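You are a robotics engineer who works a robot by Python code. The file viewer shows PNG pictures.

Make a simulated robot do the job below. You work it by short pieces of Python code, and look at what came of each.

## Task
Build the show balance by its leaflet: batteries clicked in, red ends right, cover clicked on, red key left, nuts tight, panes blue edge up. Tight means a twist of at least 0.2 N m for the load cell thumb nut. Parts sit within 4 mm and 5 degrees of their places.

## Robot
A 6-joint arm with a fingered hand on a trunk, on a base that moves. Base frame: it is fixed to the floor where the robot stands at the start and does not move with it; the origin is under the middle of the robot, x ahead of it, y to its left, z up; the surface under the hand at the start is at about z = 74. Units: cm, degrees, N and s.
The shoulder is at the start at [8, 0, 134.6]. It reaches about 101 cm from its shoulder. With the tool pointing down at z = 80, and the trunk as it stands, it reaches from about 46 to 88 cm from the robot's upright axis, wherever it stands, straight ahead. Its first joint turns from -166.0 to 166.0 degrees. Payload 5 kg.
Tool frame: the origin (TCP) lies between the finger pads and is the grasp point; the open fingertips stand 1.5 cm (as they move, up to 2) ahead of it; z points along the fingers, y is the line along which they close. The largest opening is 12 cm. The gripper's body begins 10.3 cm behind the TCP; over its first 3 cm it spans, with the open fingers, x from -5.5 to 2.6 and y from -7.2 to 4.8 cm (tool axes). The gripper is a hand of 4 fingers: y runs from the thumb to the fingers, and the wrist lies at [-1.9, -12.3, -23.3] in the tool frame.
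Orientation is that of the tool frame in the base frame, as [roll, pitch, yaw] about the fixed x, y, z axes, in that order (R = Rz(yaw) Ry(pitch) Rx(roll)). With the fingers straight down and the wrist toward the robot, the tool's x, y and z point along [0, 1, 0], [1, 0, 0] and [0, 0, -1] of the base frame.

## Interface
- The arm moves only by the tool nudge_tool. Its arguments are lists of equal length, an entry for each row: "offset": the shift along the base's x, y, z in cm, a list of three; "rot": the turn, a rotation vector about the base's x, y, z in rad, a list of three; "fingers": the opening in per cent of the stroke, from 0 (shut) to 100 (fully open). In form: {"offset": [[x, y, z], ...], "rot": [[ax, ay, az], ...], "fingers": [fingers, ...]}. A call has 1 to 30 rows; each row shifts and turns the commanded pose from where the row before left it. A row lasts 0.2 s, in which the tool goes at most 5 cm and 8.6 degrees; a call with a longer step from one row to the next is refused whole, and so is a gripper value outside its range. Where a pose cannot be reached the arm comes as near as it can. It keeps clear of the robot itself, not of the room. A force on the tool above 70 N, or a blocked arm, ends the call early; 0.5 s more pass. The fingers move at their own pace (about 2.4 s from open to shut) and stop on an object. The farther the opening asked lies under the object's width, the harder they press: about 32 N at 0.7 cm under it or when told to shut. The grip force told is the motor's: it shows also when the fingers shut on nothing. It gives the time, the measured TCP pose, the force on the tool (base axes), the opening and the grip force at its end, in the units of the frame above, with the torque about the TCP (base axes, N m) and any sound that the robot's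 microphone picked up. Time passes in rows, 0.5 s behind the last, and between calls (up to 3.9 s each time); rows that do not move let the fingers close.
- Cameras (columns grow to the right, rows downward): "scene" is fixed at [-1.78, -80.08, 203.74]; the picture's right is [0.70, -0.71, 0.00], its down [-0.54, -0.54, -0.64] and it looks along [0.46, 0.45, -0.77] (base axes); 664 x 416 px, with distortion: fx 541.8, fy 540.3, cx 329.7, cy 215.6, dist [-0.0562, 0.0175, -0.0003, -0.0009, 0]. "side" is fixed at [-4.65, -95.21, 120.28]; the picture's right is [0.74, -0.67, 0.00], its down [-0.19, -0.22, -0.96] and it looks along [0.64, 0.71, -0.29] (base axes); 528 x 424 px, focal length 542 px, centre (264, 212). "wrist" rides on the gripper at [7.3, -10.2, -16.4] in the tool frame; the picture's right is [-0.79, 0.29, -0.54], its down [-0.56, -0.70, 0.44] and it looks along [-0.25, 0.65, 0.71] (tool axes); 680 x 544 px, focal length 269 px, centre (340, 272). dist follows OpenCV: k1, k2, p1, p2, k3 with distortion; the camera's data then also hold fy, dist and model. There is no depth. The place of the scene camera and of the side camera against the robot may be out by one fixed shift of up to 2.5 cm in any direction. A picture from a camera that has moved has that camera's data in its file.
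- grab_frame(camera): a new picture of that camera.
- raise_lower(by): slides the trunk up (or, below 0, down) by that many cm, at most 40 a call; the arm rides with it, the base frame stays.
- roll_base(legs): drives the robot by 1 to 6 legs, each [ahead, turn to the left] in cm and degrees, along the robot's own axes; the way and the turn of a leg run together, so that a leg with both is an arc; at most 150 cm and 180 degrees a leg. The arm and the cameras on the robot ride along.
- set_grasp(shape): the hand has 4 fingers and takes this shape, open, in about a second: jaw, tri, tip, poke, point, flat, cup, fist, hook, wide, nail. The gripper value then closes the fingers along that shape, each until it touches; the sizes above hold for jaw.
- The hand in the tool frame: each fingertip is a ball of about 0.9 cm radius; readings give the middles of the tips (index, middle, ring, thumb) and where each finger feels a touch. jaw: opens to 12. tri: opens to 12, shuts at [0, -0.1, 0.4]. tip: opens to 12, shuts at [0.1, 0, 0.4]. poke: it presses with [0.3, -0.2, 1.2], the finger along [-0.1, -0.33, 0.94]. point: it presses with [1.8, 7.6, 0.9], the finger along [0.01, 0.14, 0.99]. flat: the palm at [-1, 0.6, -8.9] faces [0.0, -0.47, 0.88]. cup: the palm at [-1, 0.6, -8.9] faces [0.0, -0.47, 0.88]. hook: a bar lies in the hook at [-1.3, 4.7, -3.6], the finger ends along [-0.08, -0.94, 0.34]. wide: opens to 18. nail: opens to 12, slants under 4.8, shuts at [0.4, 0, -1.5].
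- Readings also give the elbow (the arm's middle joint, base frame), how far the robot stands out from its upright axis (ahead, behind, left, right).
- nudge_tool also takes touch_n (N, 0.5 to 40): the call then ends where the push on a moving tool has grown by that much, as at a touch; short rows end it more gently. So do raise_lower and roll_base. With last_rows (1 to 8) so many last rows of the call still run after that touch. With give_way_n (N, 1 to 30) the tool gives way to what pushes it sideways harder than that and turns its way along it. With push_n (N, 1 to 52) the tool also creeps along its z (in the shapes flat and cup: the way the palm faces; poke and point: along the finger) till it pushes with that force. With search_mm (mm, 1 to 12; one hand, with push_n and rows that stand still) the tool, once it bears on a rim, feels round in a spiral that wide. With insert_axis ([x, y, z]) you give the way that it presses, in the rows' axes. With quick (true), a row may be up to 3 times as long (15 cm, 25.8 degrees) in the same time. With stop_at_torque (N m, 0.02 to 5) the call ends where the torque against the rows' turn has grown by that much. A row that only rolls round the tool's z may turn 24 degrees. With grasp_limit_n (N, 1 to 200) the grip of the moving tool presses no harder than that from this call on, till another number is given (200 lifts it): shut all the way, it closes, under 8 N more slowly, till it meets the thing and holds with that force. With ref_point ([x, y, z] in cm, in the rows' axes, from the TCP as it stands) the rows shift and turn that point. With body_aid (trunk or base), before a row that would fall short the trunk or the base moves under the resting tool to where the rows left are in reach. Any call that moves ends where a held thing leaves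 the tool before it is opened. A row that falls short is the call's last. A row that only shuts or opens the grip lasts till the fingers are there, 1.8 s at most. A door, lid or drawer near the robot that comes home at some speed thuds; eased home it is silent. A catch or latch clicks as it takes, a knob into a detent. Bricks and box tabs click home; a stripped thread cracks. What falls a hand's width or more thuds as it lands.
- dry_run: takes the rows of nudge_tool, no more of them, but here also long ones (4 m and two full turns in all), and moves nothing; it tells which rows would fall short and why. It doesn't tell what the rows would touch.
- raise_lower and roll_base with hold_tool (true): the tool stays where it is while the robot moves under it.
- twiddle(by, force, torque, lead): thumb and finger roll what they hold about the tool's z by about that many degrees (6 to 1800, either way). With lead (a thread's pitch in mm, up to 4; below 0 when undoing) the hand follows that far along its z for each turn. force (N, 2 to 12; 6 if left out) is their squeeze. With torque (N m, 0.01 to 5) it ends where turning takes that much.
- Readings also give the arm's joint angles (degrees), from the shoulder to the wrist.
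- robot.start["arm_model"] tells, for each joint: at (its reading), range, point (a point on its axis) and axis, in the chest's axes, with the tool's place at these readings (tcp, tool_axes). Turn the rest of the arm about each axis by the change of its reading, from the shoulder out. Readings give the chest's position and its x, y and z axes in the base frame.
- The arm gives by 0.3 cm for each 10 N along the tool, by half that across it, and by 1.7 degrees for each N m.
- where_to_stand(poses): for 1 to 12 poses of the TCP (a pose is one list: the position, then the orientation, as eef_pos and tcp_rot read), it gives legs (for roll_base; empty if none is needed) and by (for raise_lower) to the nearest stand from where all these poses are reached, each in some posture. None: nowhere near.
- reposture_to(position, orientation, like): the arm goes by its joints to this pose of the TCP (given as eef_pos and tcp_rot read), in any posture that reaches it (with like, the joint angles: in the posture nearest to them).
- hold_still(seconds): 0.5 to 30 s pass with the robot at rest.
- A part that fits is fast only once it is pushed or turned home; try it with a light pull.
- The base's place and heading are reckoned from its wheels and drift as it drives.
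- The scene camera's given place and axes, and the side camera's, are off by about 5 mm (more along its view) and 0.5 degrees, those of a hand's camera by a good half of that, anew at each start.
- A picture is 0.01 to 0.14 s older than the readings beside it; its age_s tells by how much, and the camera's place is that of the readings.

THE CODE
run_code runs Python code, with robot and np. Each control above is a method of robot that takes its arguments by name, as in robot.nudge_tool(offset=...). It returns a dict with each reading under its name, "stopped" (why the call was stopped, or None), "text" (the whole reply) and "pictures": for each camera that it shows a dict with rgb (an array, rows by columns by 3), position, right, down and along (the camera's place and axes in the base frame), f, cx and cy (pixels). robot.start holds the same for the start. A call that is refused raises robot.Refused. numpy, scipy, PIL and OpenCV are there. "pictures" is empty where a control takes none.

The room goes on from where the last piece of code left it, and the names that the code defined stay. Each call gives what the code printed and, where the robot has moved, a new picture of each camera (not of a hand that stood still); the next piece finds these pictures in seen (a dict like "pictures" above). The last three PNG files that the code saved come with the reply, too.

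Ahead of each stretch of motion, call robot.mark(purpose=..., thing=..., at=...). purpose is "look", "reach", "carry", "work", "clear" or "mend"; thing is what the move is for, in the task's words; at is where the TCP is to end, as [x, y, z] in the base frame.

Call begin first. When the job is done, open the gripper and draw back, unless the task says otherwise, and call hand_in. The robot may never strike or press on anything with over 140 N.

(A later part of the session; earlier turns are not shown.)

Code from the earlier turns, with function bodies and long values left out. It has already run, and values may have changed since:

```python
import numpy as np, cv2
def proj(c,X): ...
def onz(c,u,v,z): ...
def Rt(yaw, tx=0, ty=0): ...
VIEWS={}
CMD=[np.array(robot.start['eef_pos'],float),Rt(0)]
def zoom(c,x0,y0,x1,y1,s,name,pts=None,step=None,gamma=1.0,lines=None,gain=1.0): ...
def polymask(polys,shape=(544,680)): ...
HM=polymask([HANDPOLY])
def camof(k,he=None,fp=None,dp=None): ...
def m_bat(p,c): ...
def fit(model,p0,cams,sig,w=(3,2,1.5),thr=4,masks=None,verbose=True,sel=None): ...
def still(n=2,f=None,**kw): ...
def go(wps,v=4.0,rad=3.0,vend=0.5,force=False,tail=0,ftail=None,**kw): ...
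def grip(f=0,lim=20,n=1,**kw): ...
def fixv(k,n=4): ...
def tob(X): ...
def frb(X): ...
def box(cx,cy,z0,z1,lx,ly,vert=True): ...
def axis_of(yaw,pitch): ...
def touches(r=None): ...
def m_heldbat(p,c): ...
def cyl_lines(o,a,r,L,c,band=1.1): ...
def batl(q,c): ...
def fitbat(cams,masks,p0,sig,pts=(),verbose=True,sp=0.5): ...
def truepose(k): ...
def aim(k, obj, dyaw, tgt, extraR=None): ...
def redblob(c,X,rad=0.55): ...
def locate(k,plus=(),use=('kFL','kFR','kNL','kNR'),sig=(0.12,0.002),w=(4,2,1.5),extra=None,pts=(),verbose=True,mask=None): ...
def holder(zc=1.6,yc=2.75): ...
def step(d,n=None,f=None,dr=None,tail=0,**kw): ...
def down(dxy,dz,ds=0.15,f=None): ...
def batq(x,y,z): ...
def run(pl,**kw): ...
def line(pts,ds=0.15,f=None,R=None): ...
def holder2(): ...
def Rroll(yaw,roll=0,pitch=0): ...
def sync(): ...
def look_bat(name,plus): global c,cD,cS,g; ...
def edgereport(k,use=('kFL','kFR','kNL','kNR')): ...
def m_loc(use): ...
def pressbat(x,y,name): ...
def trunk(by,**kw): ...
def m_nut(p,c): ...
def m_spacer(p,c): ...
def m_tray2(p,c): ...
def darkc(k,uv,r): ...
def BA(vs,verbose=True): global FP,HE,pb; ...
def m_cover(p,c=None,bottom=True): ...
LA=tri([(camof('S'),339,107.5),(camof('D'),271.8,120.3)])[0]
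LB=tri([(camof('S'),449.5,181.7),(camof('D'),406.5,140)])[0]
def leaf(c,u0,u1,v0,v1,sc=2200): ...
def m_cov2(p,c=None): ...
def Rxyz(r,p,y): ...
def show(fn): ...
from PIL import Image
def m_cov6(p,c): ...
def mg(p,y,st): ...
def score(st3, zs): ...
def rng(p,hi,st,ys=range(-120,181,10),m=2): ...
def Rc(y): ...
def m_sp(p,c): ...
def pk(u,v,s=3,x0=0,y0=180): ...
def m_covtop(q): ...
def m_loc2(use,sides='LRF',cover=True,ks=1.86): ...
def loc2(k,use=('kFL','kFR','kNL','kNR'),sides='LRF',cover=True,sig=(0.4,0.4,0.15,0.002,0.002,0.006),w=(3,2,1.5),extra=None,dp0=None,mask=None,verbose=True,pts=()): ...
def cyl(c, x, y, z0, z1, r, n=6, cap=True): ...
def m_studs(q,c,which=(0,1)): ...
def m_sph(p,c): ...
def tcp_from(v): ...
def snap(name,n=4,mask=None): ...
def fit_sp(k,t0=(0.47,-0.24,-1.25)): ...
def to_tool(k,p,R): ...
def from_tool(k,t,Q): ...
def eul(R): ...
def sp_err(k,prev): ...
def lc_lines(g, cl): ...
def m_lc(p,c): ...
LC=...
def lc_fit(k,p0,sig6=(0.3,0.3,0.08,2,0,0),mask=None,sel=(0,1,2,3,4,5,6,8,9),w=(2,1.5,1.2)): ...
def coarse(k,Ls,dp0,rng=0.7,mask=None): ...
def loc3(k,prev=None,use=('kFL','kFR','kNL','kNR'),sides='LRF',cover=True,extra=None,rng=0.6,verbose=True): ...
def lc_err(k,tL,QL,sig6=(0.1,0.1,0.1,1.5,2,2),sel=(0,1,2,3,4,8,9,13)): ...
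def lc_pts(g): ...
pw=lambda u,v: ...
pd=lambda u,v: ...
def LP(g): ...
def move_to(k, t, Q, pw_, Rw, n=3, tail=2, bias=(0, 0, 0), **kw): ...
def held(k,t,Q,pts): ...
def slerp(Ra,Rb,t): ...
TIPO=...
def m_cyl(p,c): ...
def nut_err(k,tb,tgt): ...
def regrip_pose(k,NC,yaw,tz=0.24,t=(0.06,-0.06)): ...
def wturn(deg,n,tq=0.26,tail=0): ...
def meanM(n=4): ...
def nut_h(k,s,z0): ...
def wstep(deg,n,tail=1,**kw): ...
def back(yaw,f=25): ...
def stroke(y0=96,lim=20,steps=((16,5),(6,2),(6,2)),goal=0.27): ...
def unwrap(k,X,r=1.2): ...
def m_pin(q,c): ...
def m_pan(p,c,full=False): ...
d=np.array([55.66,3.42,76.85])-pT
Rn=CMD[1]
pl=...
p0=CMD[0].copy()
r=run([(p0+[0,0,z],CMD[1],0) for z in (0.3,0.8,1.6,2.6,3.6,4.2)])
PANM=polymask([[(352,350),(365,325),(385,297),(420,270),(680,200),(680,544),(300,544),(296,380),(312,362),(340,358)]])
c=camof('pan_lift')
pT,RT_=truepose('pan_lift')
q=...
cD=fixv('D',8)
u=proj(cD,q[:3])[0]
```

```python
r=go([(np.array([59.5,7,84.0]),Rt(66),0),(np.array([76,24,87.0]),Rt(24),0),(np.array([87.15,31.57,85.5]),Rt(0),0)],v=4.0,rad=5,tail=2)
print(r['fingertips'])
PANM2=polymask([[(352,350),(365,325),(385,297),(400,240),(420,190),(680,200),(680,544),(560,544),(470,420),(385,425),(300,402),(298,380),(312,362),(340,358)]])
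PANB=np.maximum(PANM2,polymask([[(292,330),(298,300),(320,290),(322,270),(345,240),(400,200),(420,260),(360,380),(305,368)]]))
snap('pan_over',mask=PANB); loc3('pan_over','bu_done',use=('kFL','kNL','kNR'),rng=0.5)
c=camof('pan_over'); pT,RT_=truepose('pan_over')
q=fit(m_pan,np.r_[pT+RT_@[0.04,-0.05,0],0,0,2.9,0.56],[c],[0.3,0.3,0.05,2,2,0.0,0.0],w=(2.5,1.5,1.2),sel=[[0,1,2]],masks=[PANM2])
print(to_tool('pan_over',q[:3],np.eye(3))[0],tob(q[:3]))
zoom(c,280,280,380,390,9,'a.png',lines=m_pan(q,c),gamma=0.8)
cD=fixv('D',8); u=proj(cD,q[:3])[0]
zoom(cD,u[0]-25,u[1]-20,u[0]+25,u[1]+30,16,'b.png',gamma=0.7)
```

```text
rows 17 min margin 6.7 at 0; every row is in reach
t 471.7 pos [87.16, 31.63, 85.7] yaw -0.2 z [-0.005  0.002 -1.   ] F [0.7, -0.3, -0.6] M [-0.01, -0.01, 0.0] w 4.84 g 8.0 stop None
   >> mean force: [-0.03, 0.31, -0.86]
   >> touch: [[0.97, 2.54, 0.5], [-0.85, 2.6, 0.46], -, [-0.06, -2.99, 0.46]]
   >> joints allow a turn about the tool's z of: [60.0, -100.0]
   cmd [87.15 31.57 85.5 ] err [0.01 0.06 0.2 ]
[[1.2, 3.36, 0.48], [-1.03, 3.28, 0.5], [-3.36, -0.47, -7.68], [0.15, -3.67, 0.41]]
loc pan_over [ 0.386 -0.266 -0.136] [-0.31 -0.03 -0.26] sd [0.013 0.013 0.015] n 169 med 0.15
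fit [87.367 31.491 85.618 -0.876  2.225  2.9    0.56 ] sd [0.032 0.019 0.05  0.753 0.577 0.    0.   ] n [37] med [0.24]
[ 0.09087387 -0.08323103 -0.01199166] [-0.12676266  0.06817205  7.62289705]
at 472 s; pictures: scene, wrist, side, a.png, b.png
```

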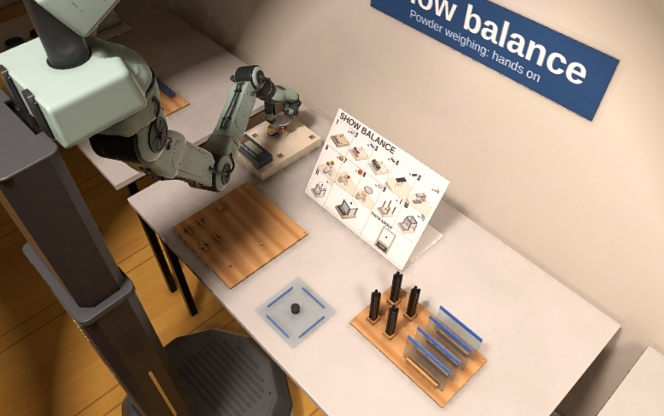

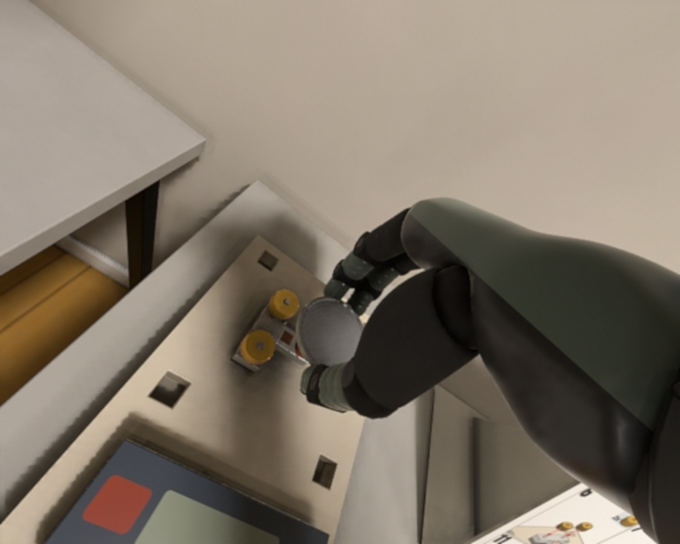

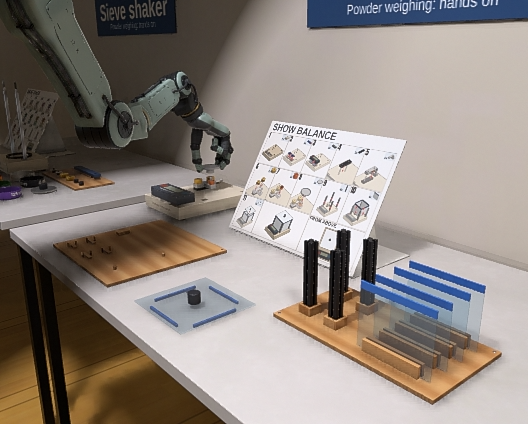

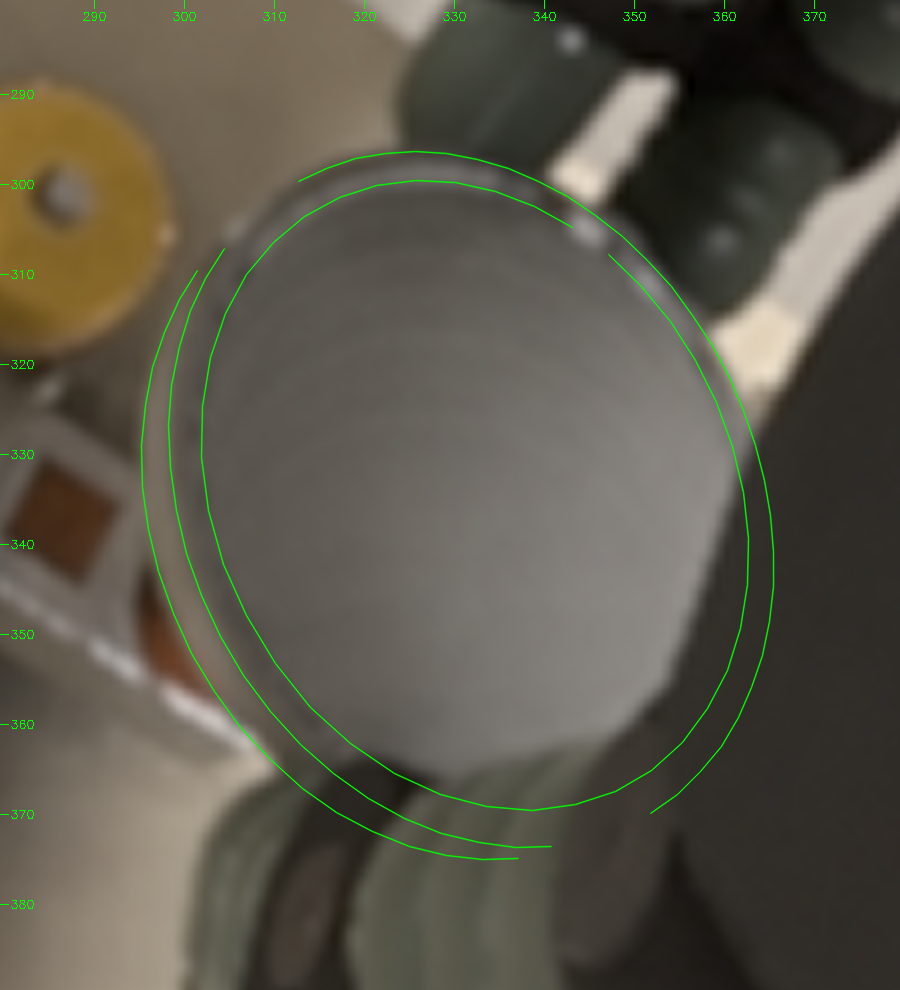

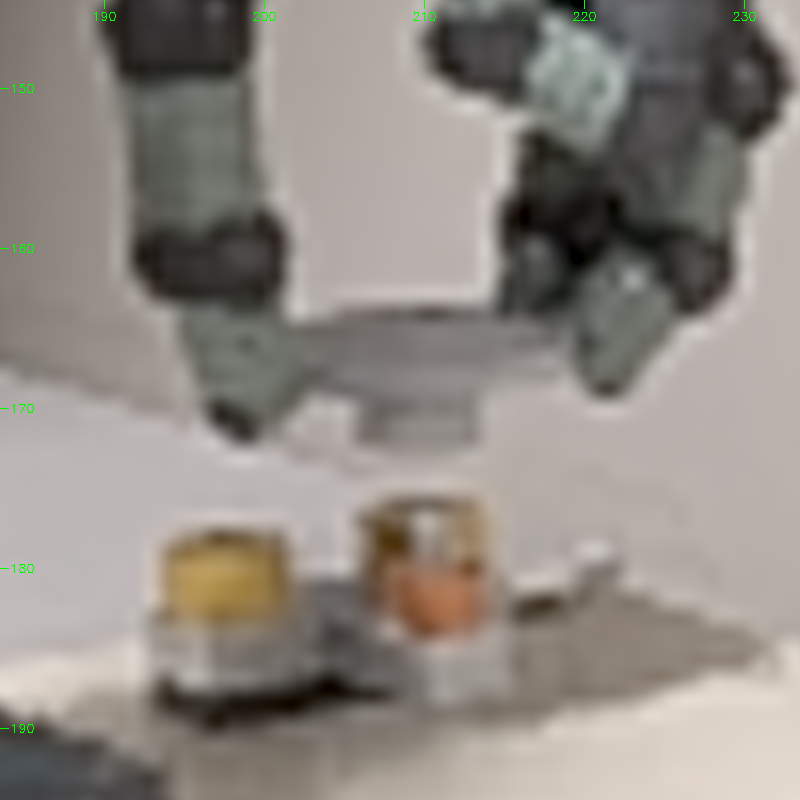

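```python
q=fit(m_pan,np.r_[pT+RT_@[0.04,-0.05,0],0,0,2.9,0.56],[c],[0.3,0.3,0.03,0.6,0.6,0.0,0.0],w=(2.5,1.5,1.2),sel=[[0,1,2]],masks=[PANM2])
tP,QP=to_tool('pan_over',q[:3],Rxyz(q[3],q[4],0)); tPb=tP+QP@np.array([0,0,-1.9]); print(tP,tPb)
PINXY=[0.04,-0.03]
b,e=nut_err('pan_over',tPb,PINXY)
r=run(step(e+[0,0,4.75-b[2]],n=3,tail=2))
snap('pan_near',mask=PANB); loc3('pan_near','pan_over',use=('kFL','kNL','kNR'),rng=0.3)
b,e=nut_err('pan_near',tPb,PINXY)
cD=fixv('D',12); u=proj(cD,q[:3])[0]
zoom(cD,u[0]-20,u[1]-8,u[0]+20,u[1]+27,22,'b.png',gamma=0.9)
```

```text
fit [ 8.7362e+01  3.1484e+01  8.5604e+01 -4.9000e-02  1.4290e+00  2.9000e+00
  5.6000e-01] sd [0.022 0.014 0.03  0.484 0.488 0.    0.   ] n [38] med [0.29]
[ 0.08372283 -0.08775041  0.00185165] [ 0.08579898 -0.13165963  1.90134308]
hole [-0.178  0.057  5.71 ] err [ 0.218 -0.087]
t 473.0 pos [87.43, 31.36, 84.72] yaw -0.1 z [-0.005  0.002 -1.   ] F [-1.1, -0.6, -0.2] M [0.03, 0.02, -0.01] w 4.94 g 7.6 stop None
   >> mean force: [0.0, -0.05, -0.46]
   >> touch: [[1.09, 2.57, 0.53], [-0.81, 2.69, 0.46], -, [0.06, -3.0, 0.44]]
   >> joints allow a turn about the tool's z of: [60.0, -100.0]
   cmd [87.36 31.47 84.54] err [ 0.07 -0.11  0.18]
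loc pan_near [ 0.256 -0.382 -0.067] [-0.33 -0.04 -0.21] sd [0.009 0.011 0.015] n 151 med 0.17
hole [ 0.099 -0.095  4.757] err [-0.059  0.065]
at 473 s; pictures: scene, wrist, side, b.png
```

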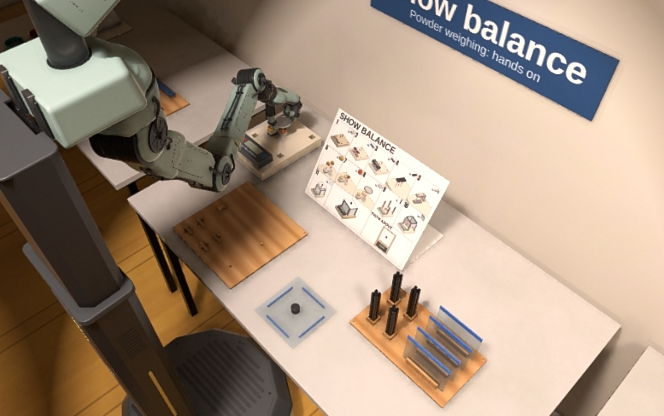

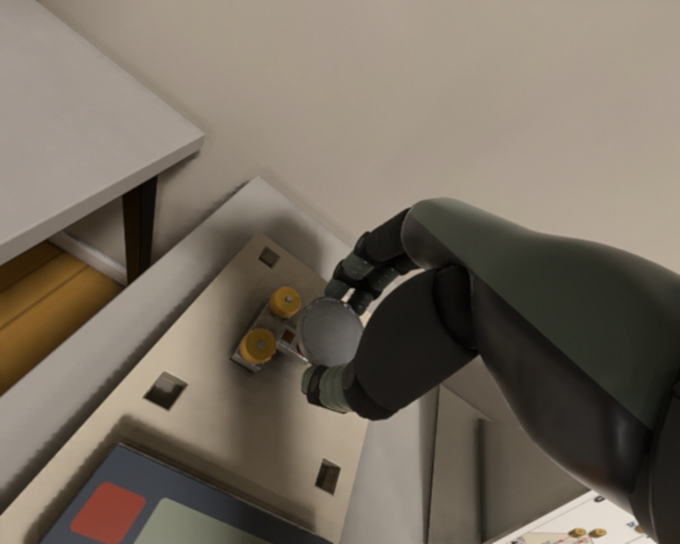

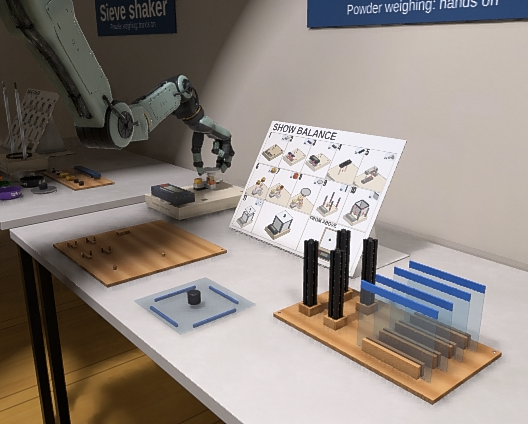

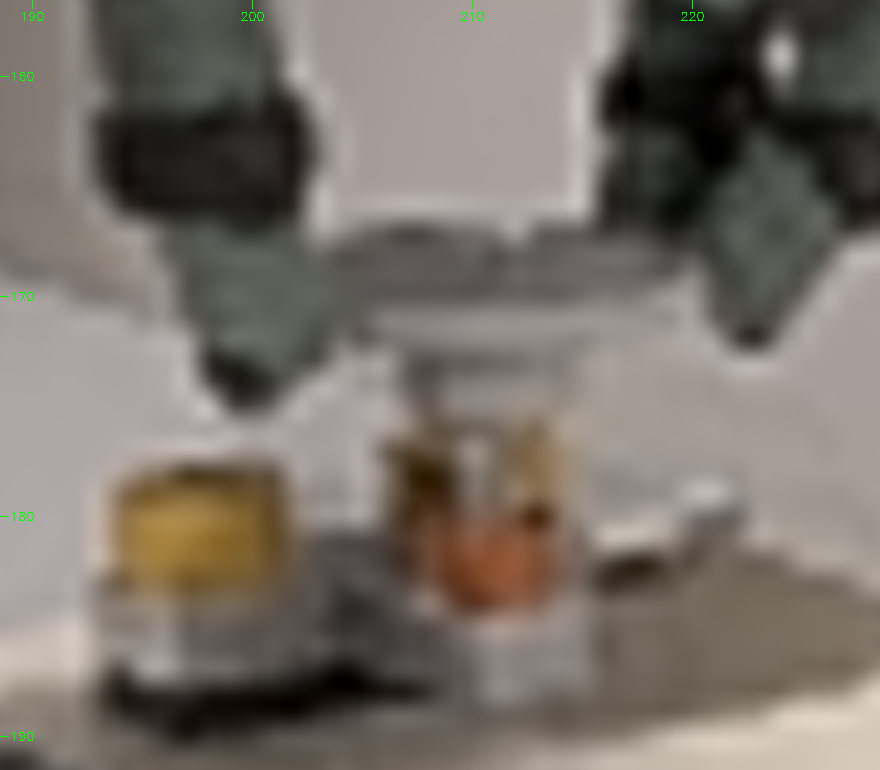

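```python
r=run(line([e+[0,0,-0.08],[0,0,-1.65]],ds=0.13),touch_n=2.2)
print(r['fingertips'])
snap('pan_in',mask=PANB); loc3('pan_in','pan_near',use=('kFL','kNL','kNR'),rng=0.3)
b,e=nut_err('pan_in',tPb,PINXY)
c=camof('pan_in'); pP,RP=from_tool('pan_in',tP,QP)
zoom(c,280,280,380,390,8,'a.png',lines=m_pan(np.r_[pP,eul(RP)[:2],2.9,0.56],c),gamma=0.8)
cD=fixv('D',12)
zoom(cD,u[0]-20,u[1]-8,u[0]+20,u[1]+27,22,'b.png',gamma=0.9)
```

```text
t 476.4 pos [87.3, 31.6, 83.32] yaw -0.1 z [-0.003  0.002 -1.   ] F [0.0, -1.3, 0.2] M [-0.01, 0.0, 0.01] w 4.93 g 7.4 stop stopped in row 14: the force on the tool changed by as much as was asked; the commanded pose now lies on the row's line, as far along as the tool got
   >> touch: [[0.98, 2.58, 0.54], [-0.79, 2.69, 0.41], -, [0.08, -3.03, 0.31]]
   >> joints allow a turn about the tool's z of: [60.0, -100.0]
   >> stopped in row 14: the force on the tool changed by as much as was asked; the commanded pose now lies on the row's line, as far along as the tool got
[[1.2, 3.36, 0.48], [-1.03, 3.28, 0.5], [-3.36, -0.47, -7.68], [0.05, -3.75, 0.27]]
loc pan_in [ 0.418 -0.174 -0.031] [-0.28 -0.13 -0.3 ] sd [0.008 0.01  0.015] n 149 med 0.20
hole [-0.012  0.045  3.315] err [ 0.052 -0.075]
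at 476 s; pictures: scene, wrist, side, a.png, b.png
```

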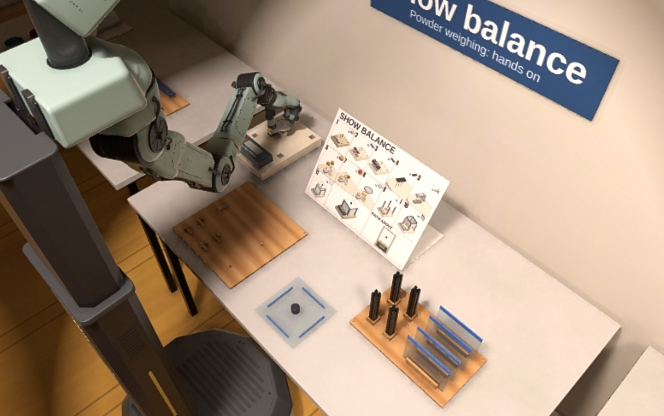

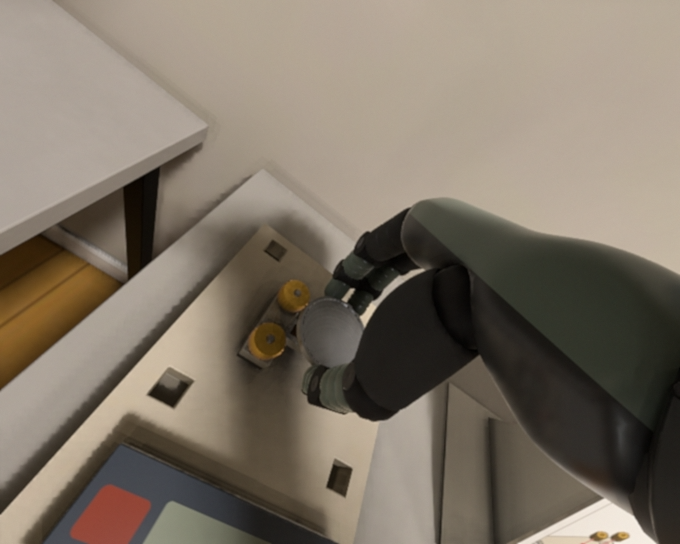

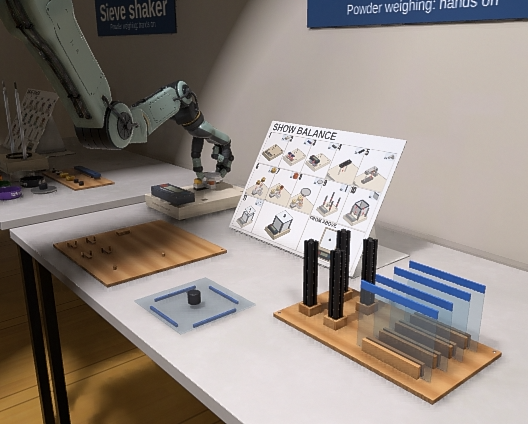

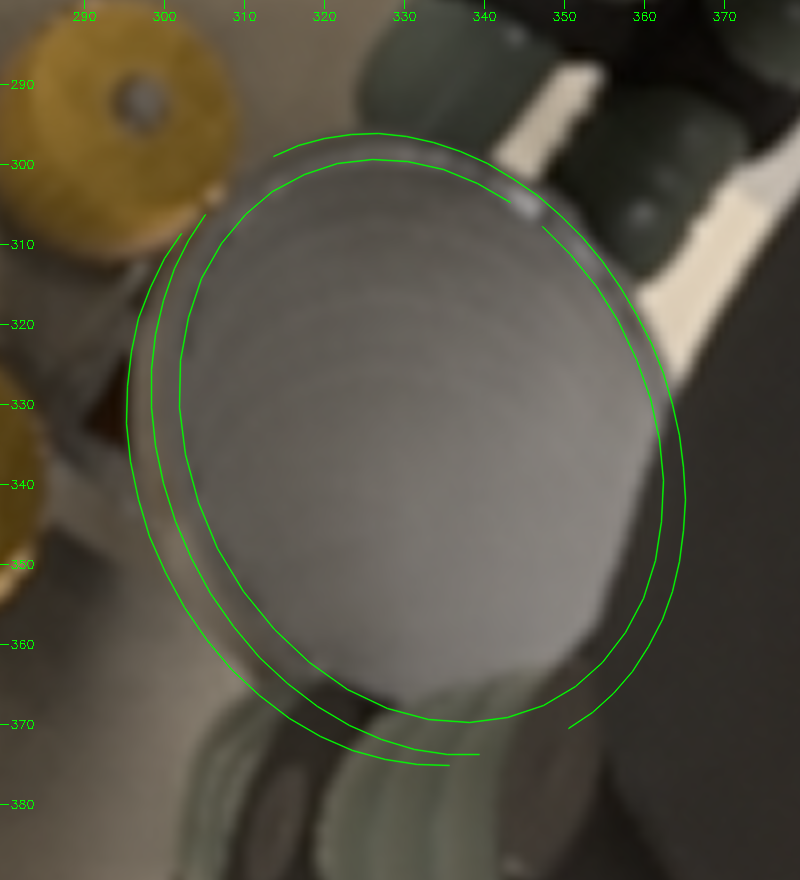

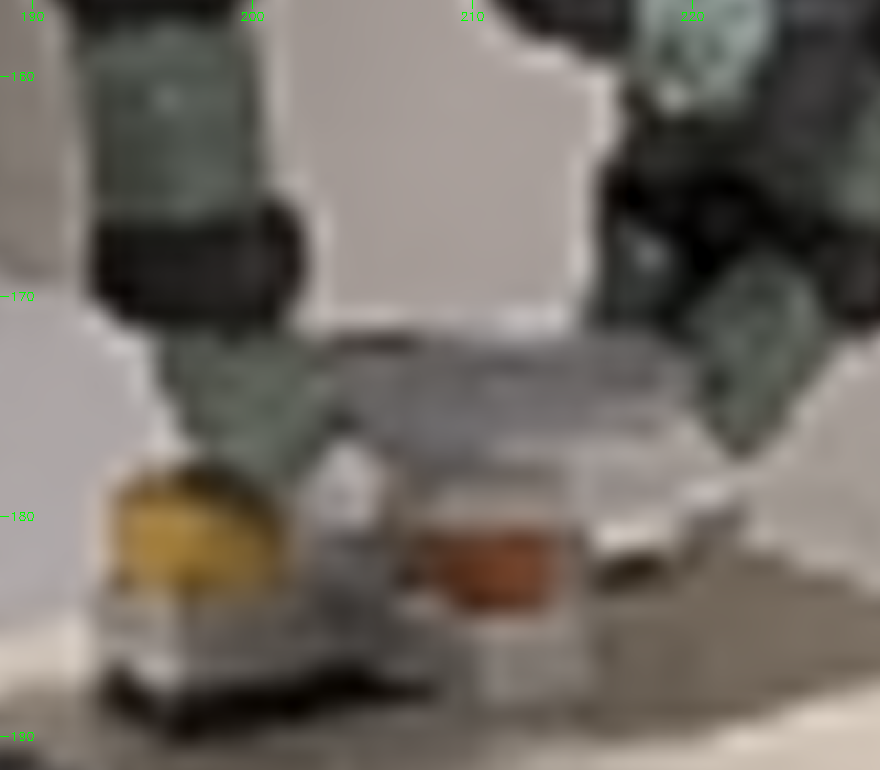

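```python
r=run(line([[0.02,-0.06,-0.05],[0,0,-0.45]],ds=0.09),touch_n=3)
print(r['fingertips'])
snap('pan_in2',mask=PANB); loc3('pan_in2','pan_in',use=('kFL','kNL','kNR'),rng=0.3)
b,e=nut_err('pan_in2',tPb,PINXY)
c=camof('pan_in2'); pP,RP=from_tool('pan_in2',tP,QP)
zoom(c,280,280,380,390,8,'a.png',lines=m_pan(np.r_[pP,eul(RP)[:2],2.9,0.56],c),gamma=0.8)
cD=fixv('D',12)
zoom(cD,u[0]-20,u[1]-8,u[0]+20,u[1]+27,22,'b.png',gamma=0.9)
```

```text
t 477.7 pos [87.33, 31.43, 83.22] yaw -0.1 z [-0.003  0.002 -1.   ] F [-0.2, -0.3, 1.6] M [-0.02, -0.01, 0.0] w 4.94 g 8.6 stop stopped in row 4: the force on the tool changed by as much as was asked; the commanded pose now lies on the row's line, as far along as the tool got
   >> touch: [[0.96, 2.58, 0.47], [-0.79, 2.7, 0.56], -, [0.03, -3.06, 0.3]]
   >> joints allow a turn about the tool's z of: [60.0, -100.0]
   >> stopped in row 4: the force on the tool changed by as much as was asked; the commanded pose now lies on the row's line, as far along as the tool got
[[1.2, 3.36, 0.48], [-1.03, 3.28, 0.5], [-3.36, -0.47, -7.68], [0.05, -3.75, 0.27]]
loc pan_in2 [ 0.301 -0.209 -0.046] [-0.27 -0.02 -0.34] sd [0.008 0.01  0.015] n 142 med 0.17
hole [ 0.015 -0.029  3.297] err [ 0.025 -0.001]
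at 478 s; pictures: scene, wrist, side, a.png, b.png
```

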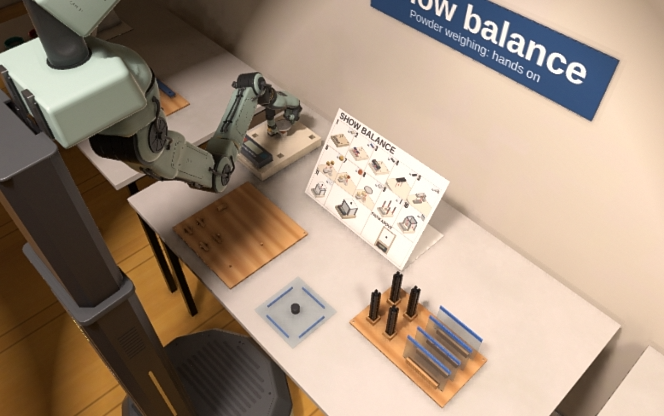

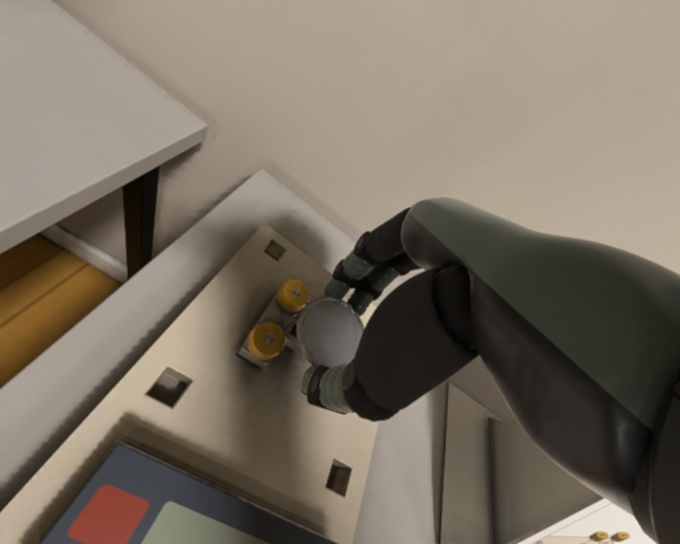

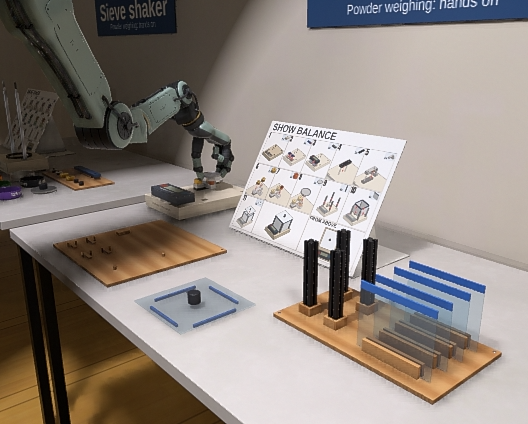

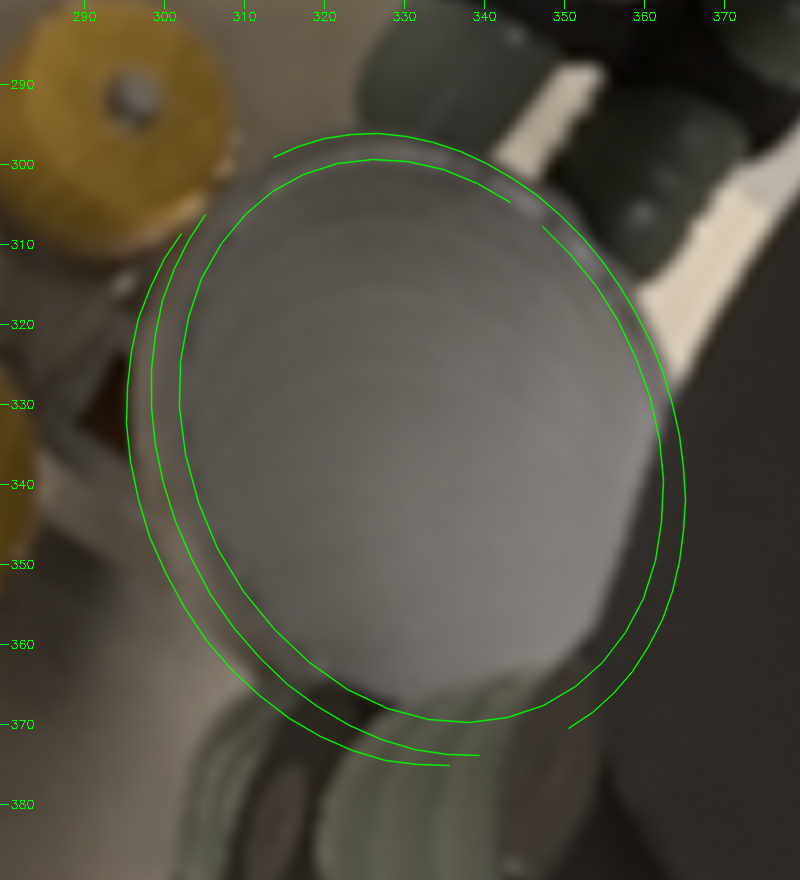

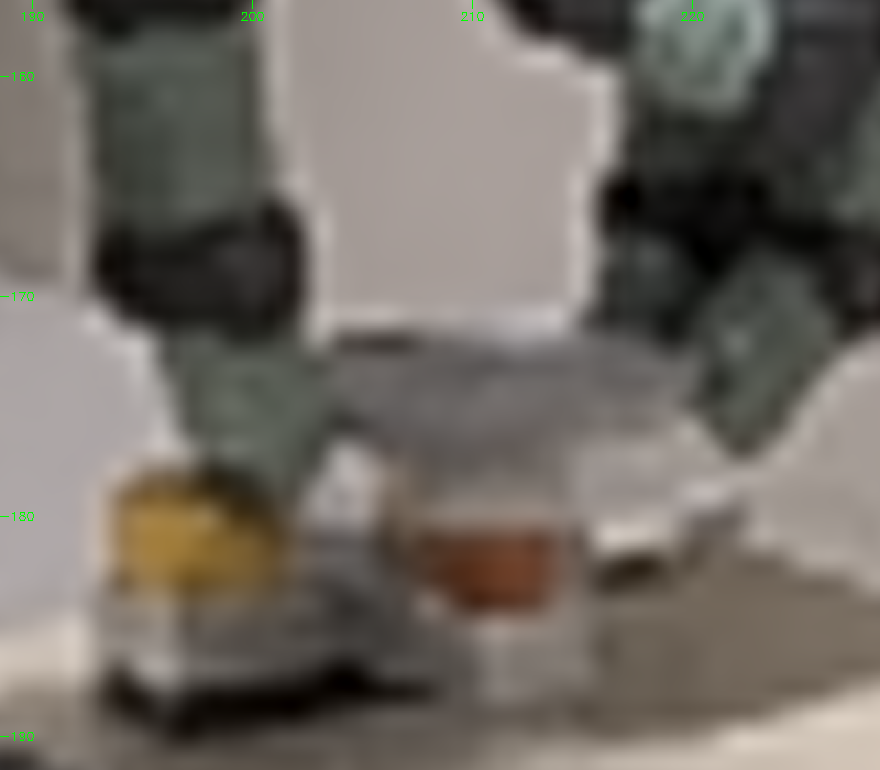

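```python
cD=fixv('D',16); cS=fixv('S',16)
zoom(cD,270,220,400,345,8,'a.png',gamma=0.55)
zoom(cS,345,260,440,345,11,'b.png',gamma=0.55)
Pp=np.array([61,-40,84.])
for k in VIEWS:
    c=camof(k)
    d=(Pp-c['position'])@c['along']
    if d>2:
        u=proj(c,Pp)[0]
        mk=VIEWS[k].get('mask',HM)
        if 0<u[0]<680 and 0<u[1]<544: print(k,round(np.linalg.norm(Pp-c['position']),1),u.round(0).tolist(),int(mk[int(u[1]),int(u[0])]))
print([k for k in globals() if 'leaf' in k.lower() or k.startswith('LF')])
```

```text
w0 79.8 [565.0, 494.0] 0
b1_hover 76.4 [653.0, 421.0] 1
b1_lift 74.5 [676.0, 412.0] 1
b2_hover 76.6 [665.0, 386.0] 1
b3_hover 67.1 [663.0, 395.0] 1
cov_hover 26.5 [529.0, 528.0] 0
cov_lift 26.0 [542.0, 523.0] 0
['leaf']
at 478 s; pictures: a.png, b.png
```

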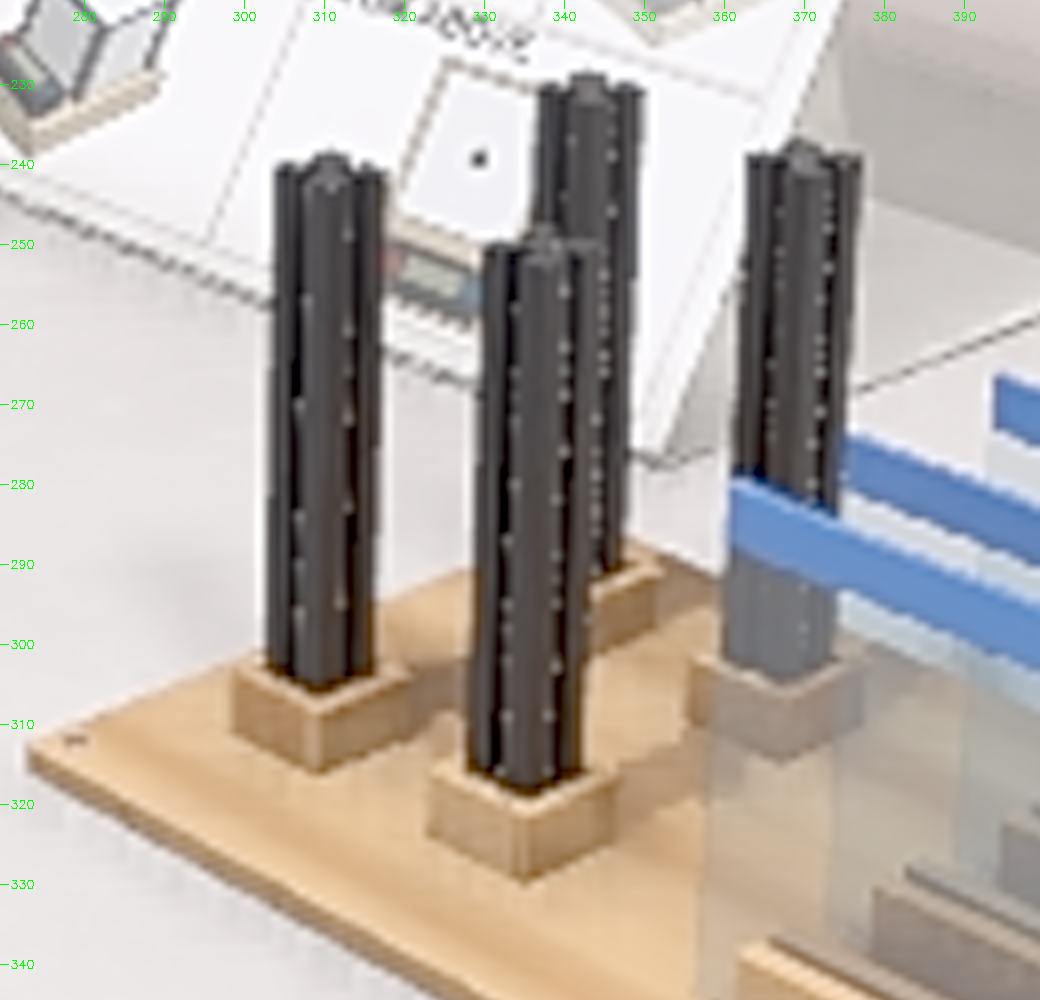

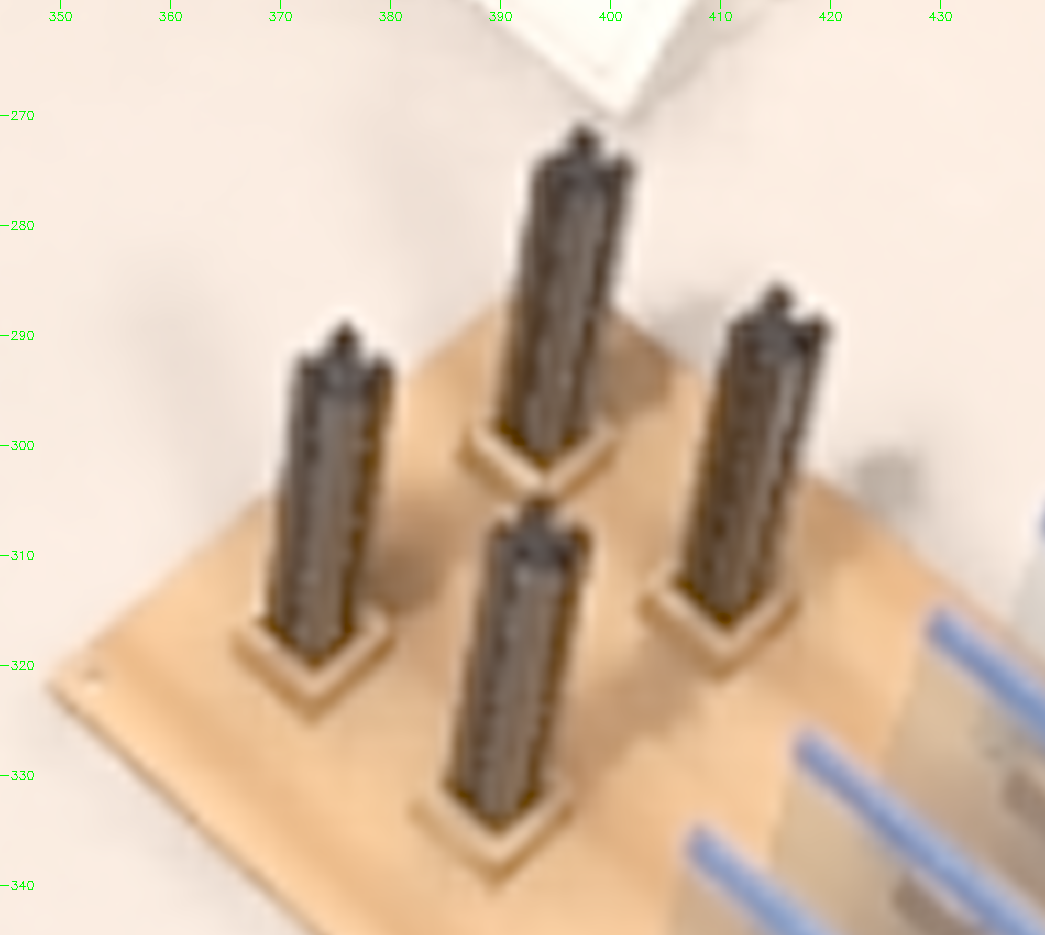

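```python
c=camof('cov_hover'); zoom(c,430,380,680,544,4,'a.png',gamma=0.6)
```

```text
at 478 s; pictures: a.png
```

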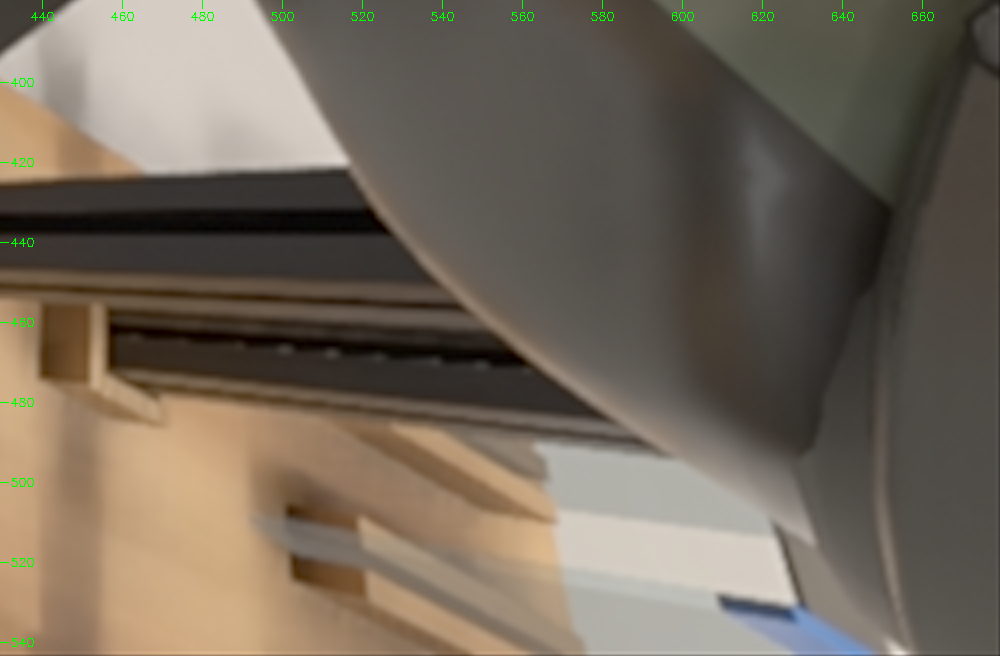

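```python
print(LA,LB,LC)
Image.fromarray(leaf(camof('pan_hover'),0,1,0,1,1300)).save('a.png')
Image.fromarray(leaf(cS,0,1,0,1,1300)).save('b.png')
Image.fromarray(leaf(cD,0,1,0,1,1300)).save('c.png')
```

```text
[ 91.40629197   8.98445285 100.59154057] [ 89.73962807 -32.90381177 100.7614679 ] [ 5.72919769e+01  1.55192972e+01  7.61139867e+01  2.93824888e+01
  0.00000000e+00  0.00000000e+00  6.78478247e+00  2.21499588e+00
  1.02715267e+00  1.89825388e+00  4.57741610e+00 -1.08260567e+00
 -4.76337295e-03  3.62603646e+00  2.21395447e+00  3.57885769e-01
  4.39728313e+00  2.70127142e-01]
Traceback (most recent call last):
  File "code181", line 3, in <module>
    Image.fromarray(leaf(camof('pan_hover'),0,1,0,1,1300)).save('a.png')
                    ~~~~^^^^^^^^^^^^^^^^^^^^^^^^^^^^^^^^^
  File "code67", line 6, in leaf
    X=LA+uu[...,None]*(LB-LA)+vv[...,None]*(LC-LA); q=proj(c,X.reshape(-1,3)).reshape(h,w,2).astype(np.float32)
                                            ~~^~~
ValueError: operands could not be broadcast together with shapes (18,) (3,)
at 478 s; pictures: none, as the robot has not moved
```

```python
LC2=onz(cD,232,226,74.5); print(LC2, onz(cS,304,193,74.5))
LC2=np.array([76.4,9.55,74.6])
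def leaf2(c,u0,u1,v0,v1,sc=2200):
    w,h=int((u1-u0)*sc),int((v1-v0)*sc*0.72); uu,vv=np.meshgrid(np.linspace(u0,u1,w),np.linspace(v0,v1,h))
    X=LA+uu[...,None]*(LB-LA)+vv[...,None]*(LC2-LA); q=proj(c,X.reshape(-1,3)).reshape(h,w,2).astype(np.float32)
    return np.clip(cv2.remap(c['f32'],q[...,0],q[...,1],cv2.INTER_CUBIC)*1.0,0,255).astype(np.uint8)
Image.fromarray(leaf2(cS,0,1,0,1,1300)).save('b.png')
best=[]
X9=LA+0.7*(LB-LA)+0.52*(LC2-LA)
for k in VIEWS:
    c=camof(k); d=(X9-c['position'])@c['along']
    if d>2:
        u=proj(c,X9)[0]
        if 0<u[0]<680 and 0<u[1]<544 and not HM[int(u[1]),int(u[0])]: best.append((round(np.linalg.norm(X9-c['position']),1),k,u.round(0).tolist()))
print(sorted(best)[:10])
```

```text
[77.6846268   9.52922787 74.5       ] [76.16984278  9.13217152 74.5       ]
[(np.float64(25.7), 'cov_hover', [379.0, 139.0]), (np.float64(25.7), 'cov_lift', [385.0, 128.0]), (np.float64(62.9), 'b3_hover', [570.0, 223.0]), (np.float64(67.7), 'b4_high', [460.0, 434.0])]
at 478 s; pictures: b.png
```

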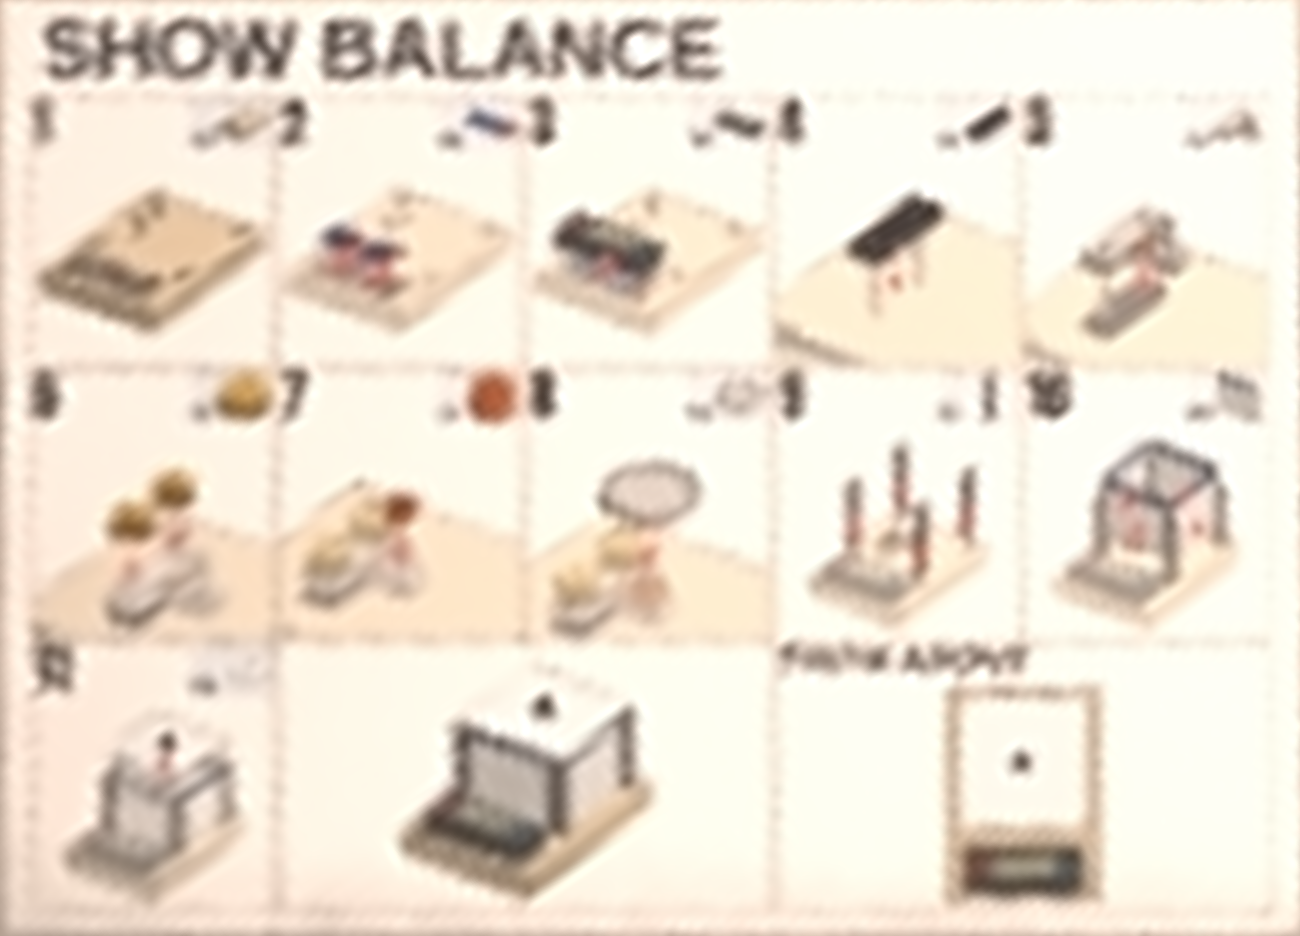

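```python
Image.fromarray(leaf2(camof('cov_hover'),0.56,1.02,0.34,0.74,2800)).save('a.png')
```

```text
at 478 s; pictures: a.png
```

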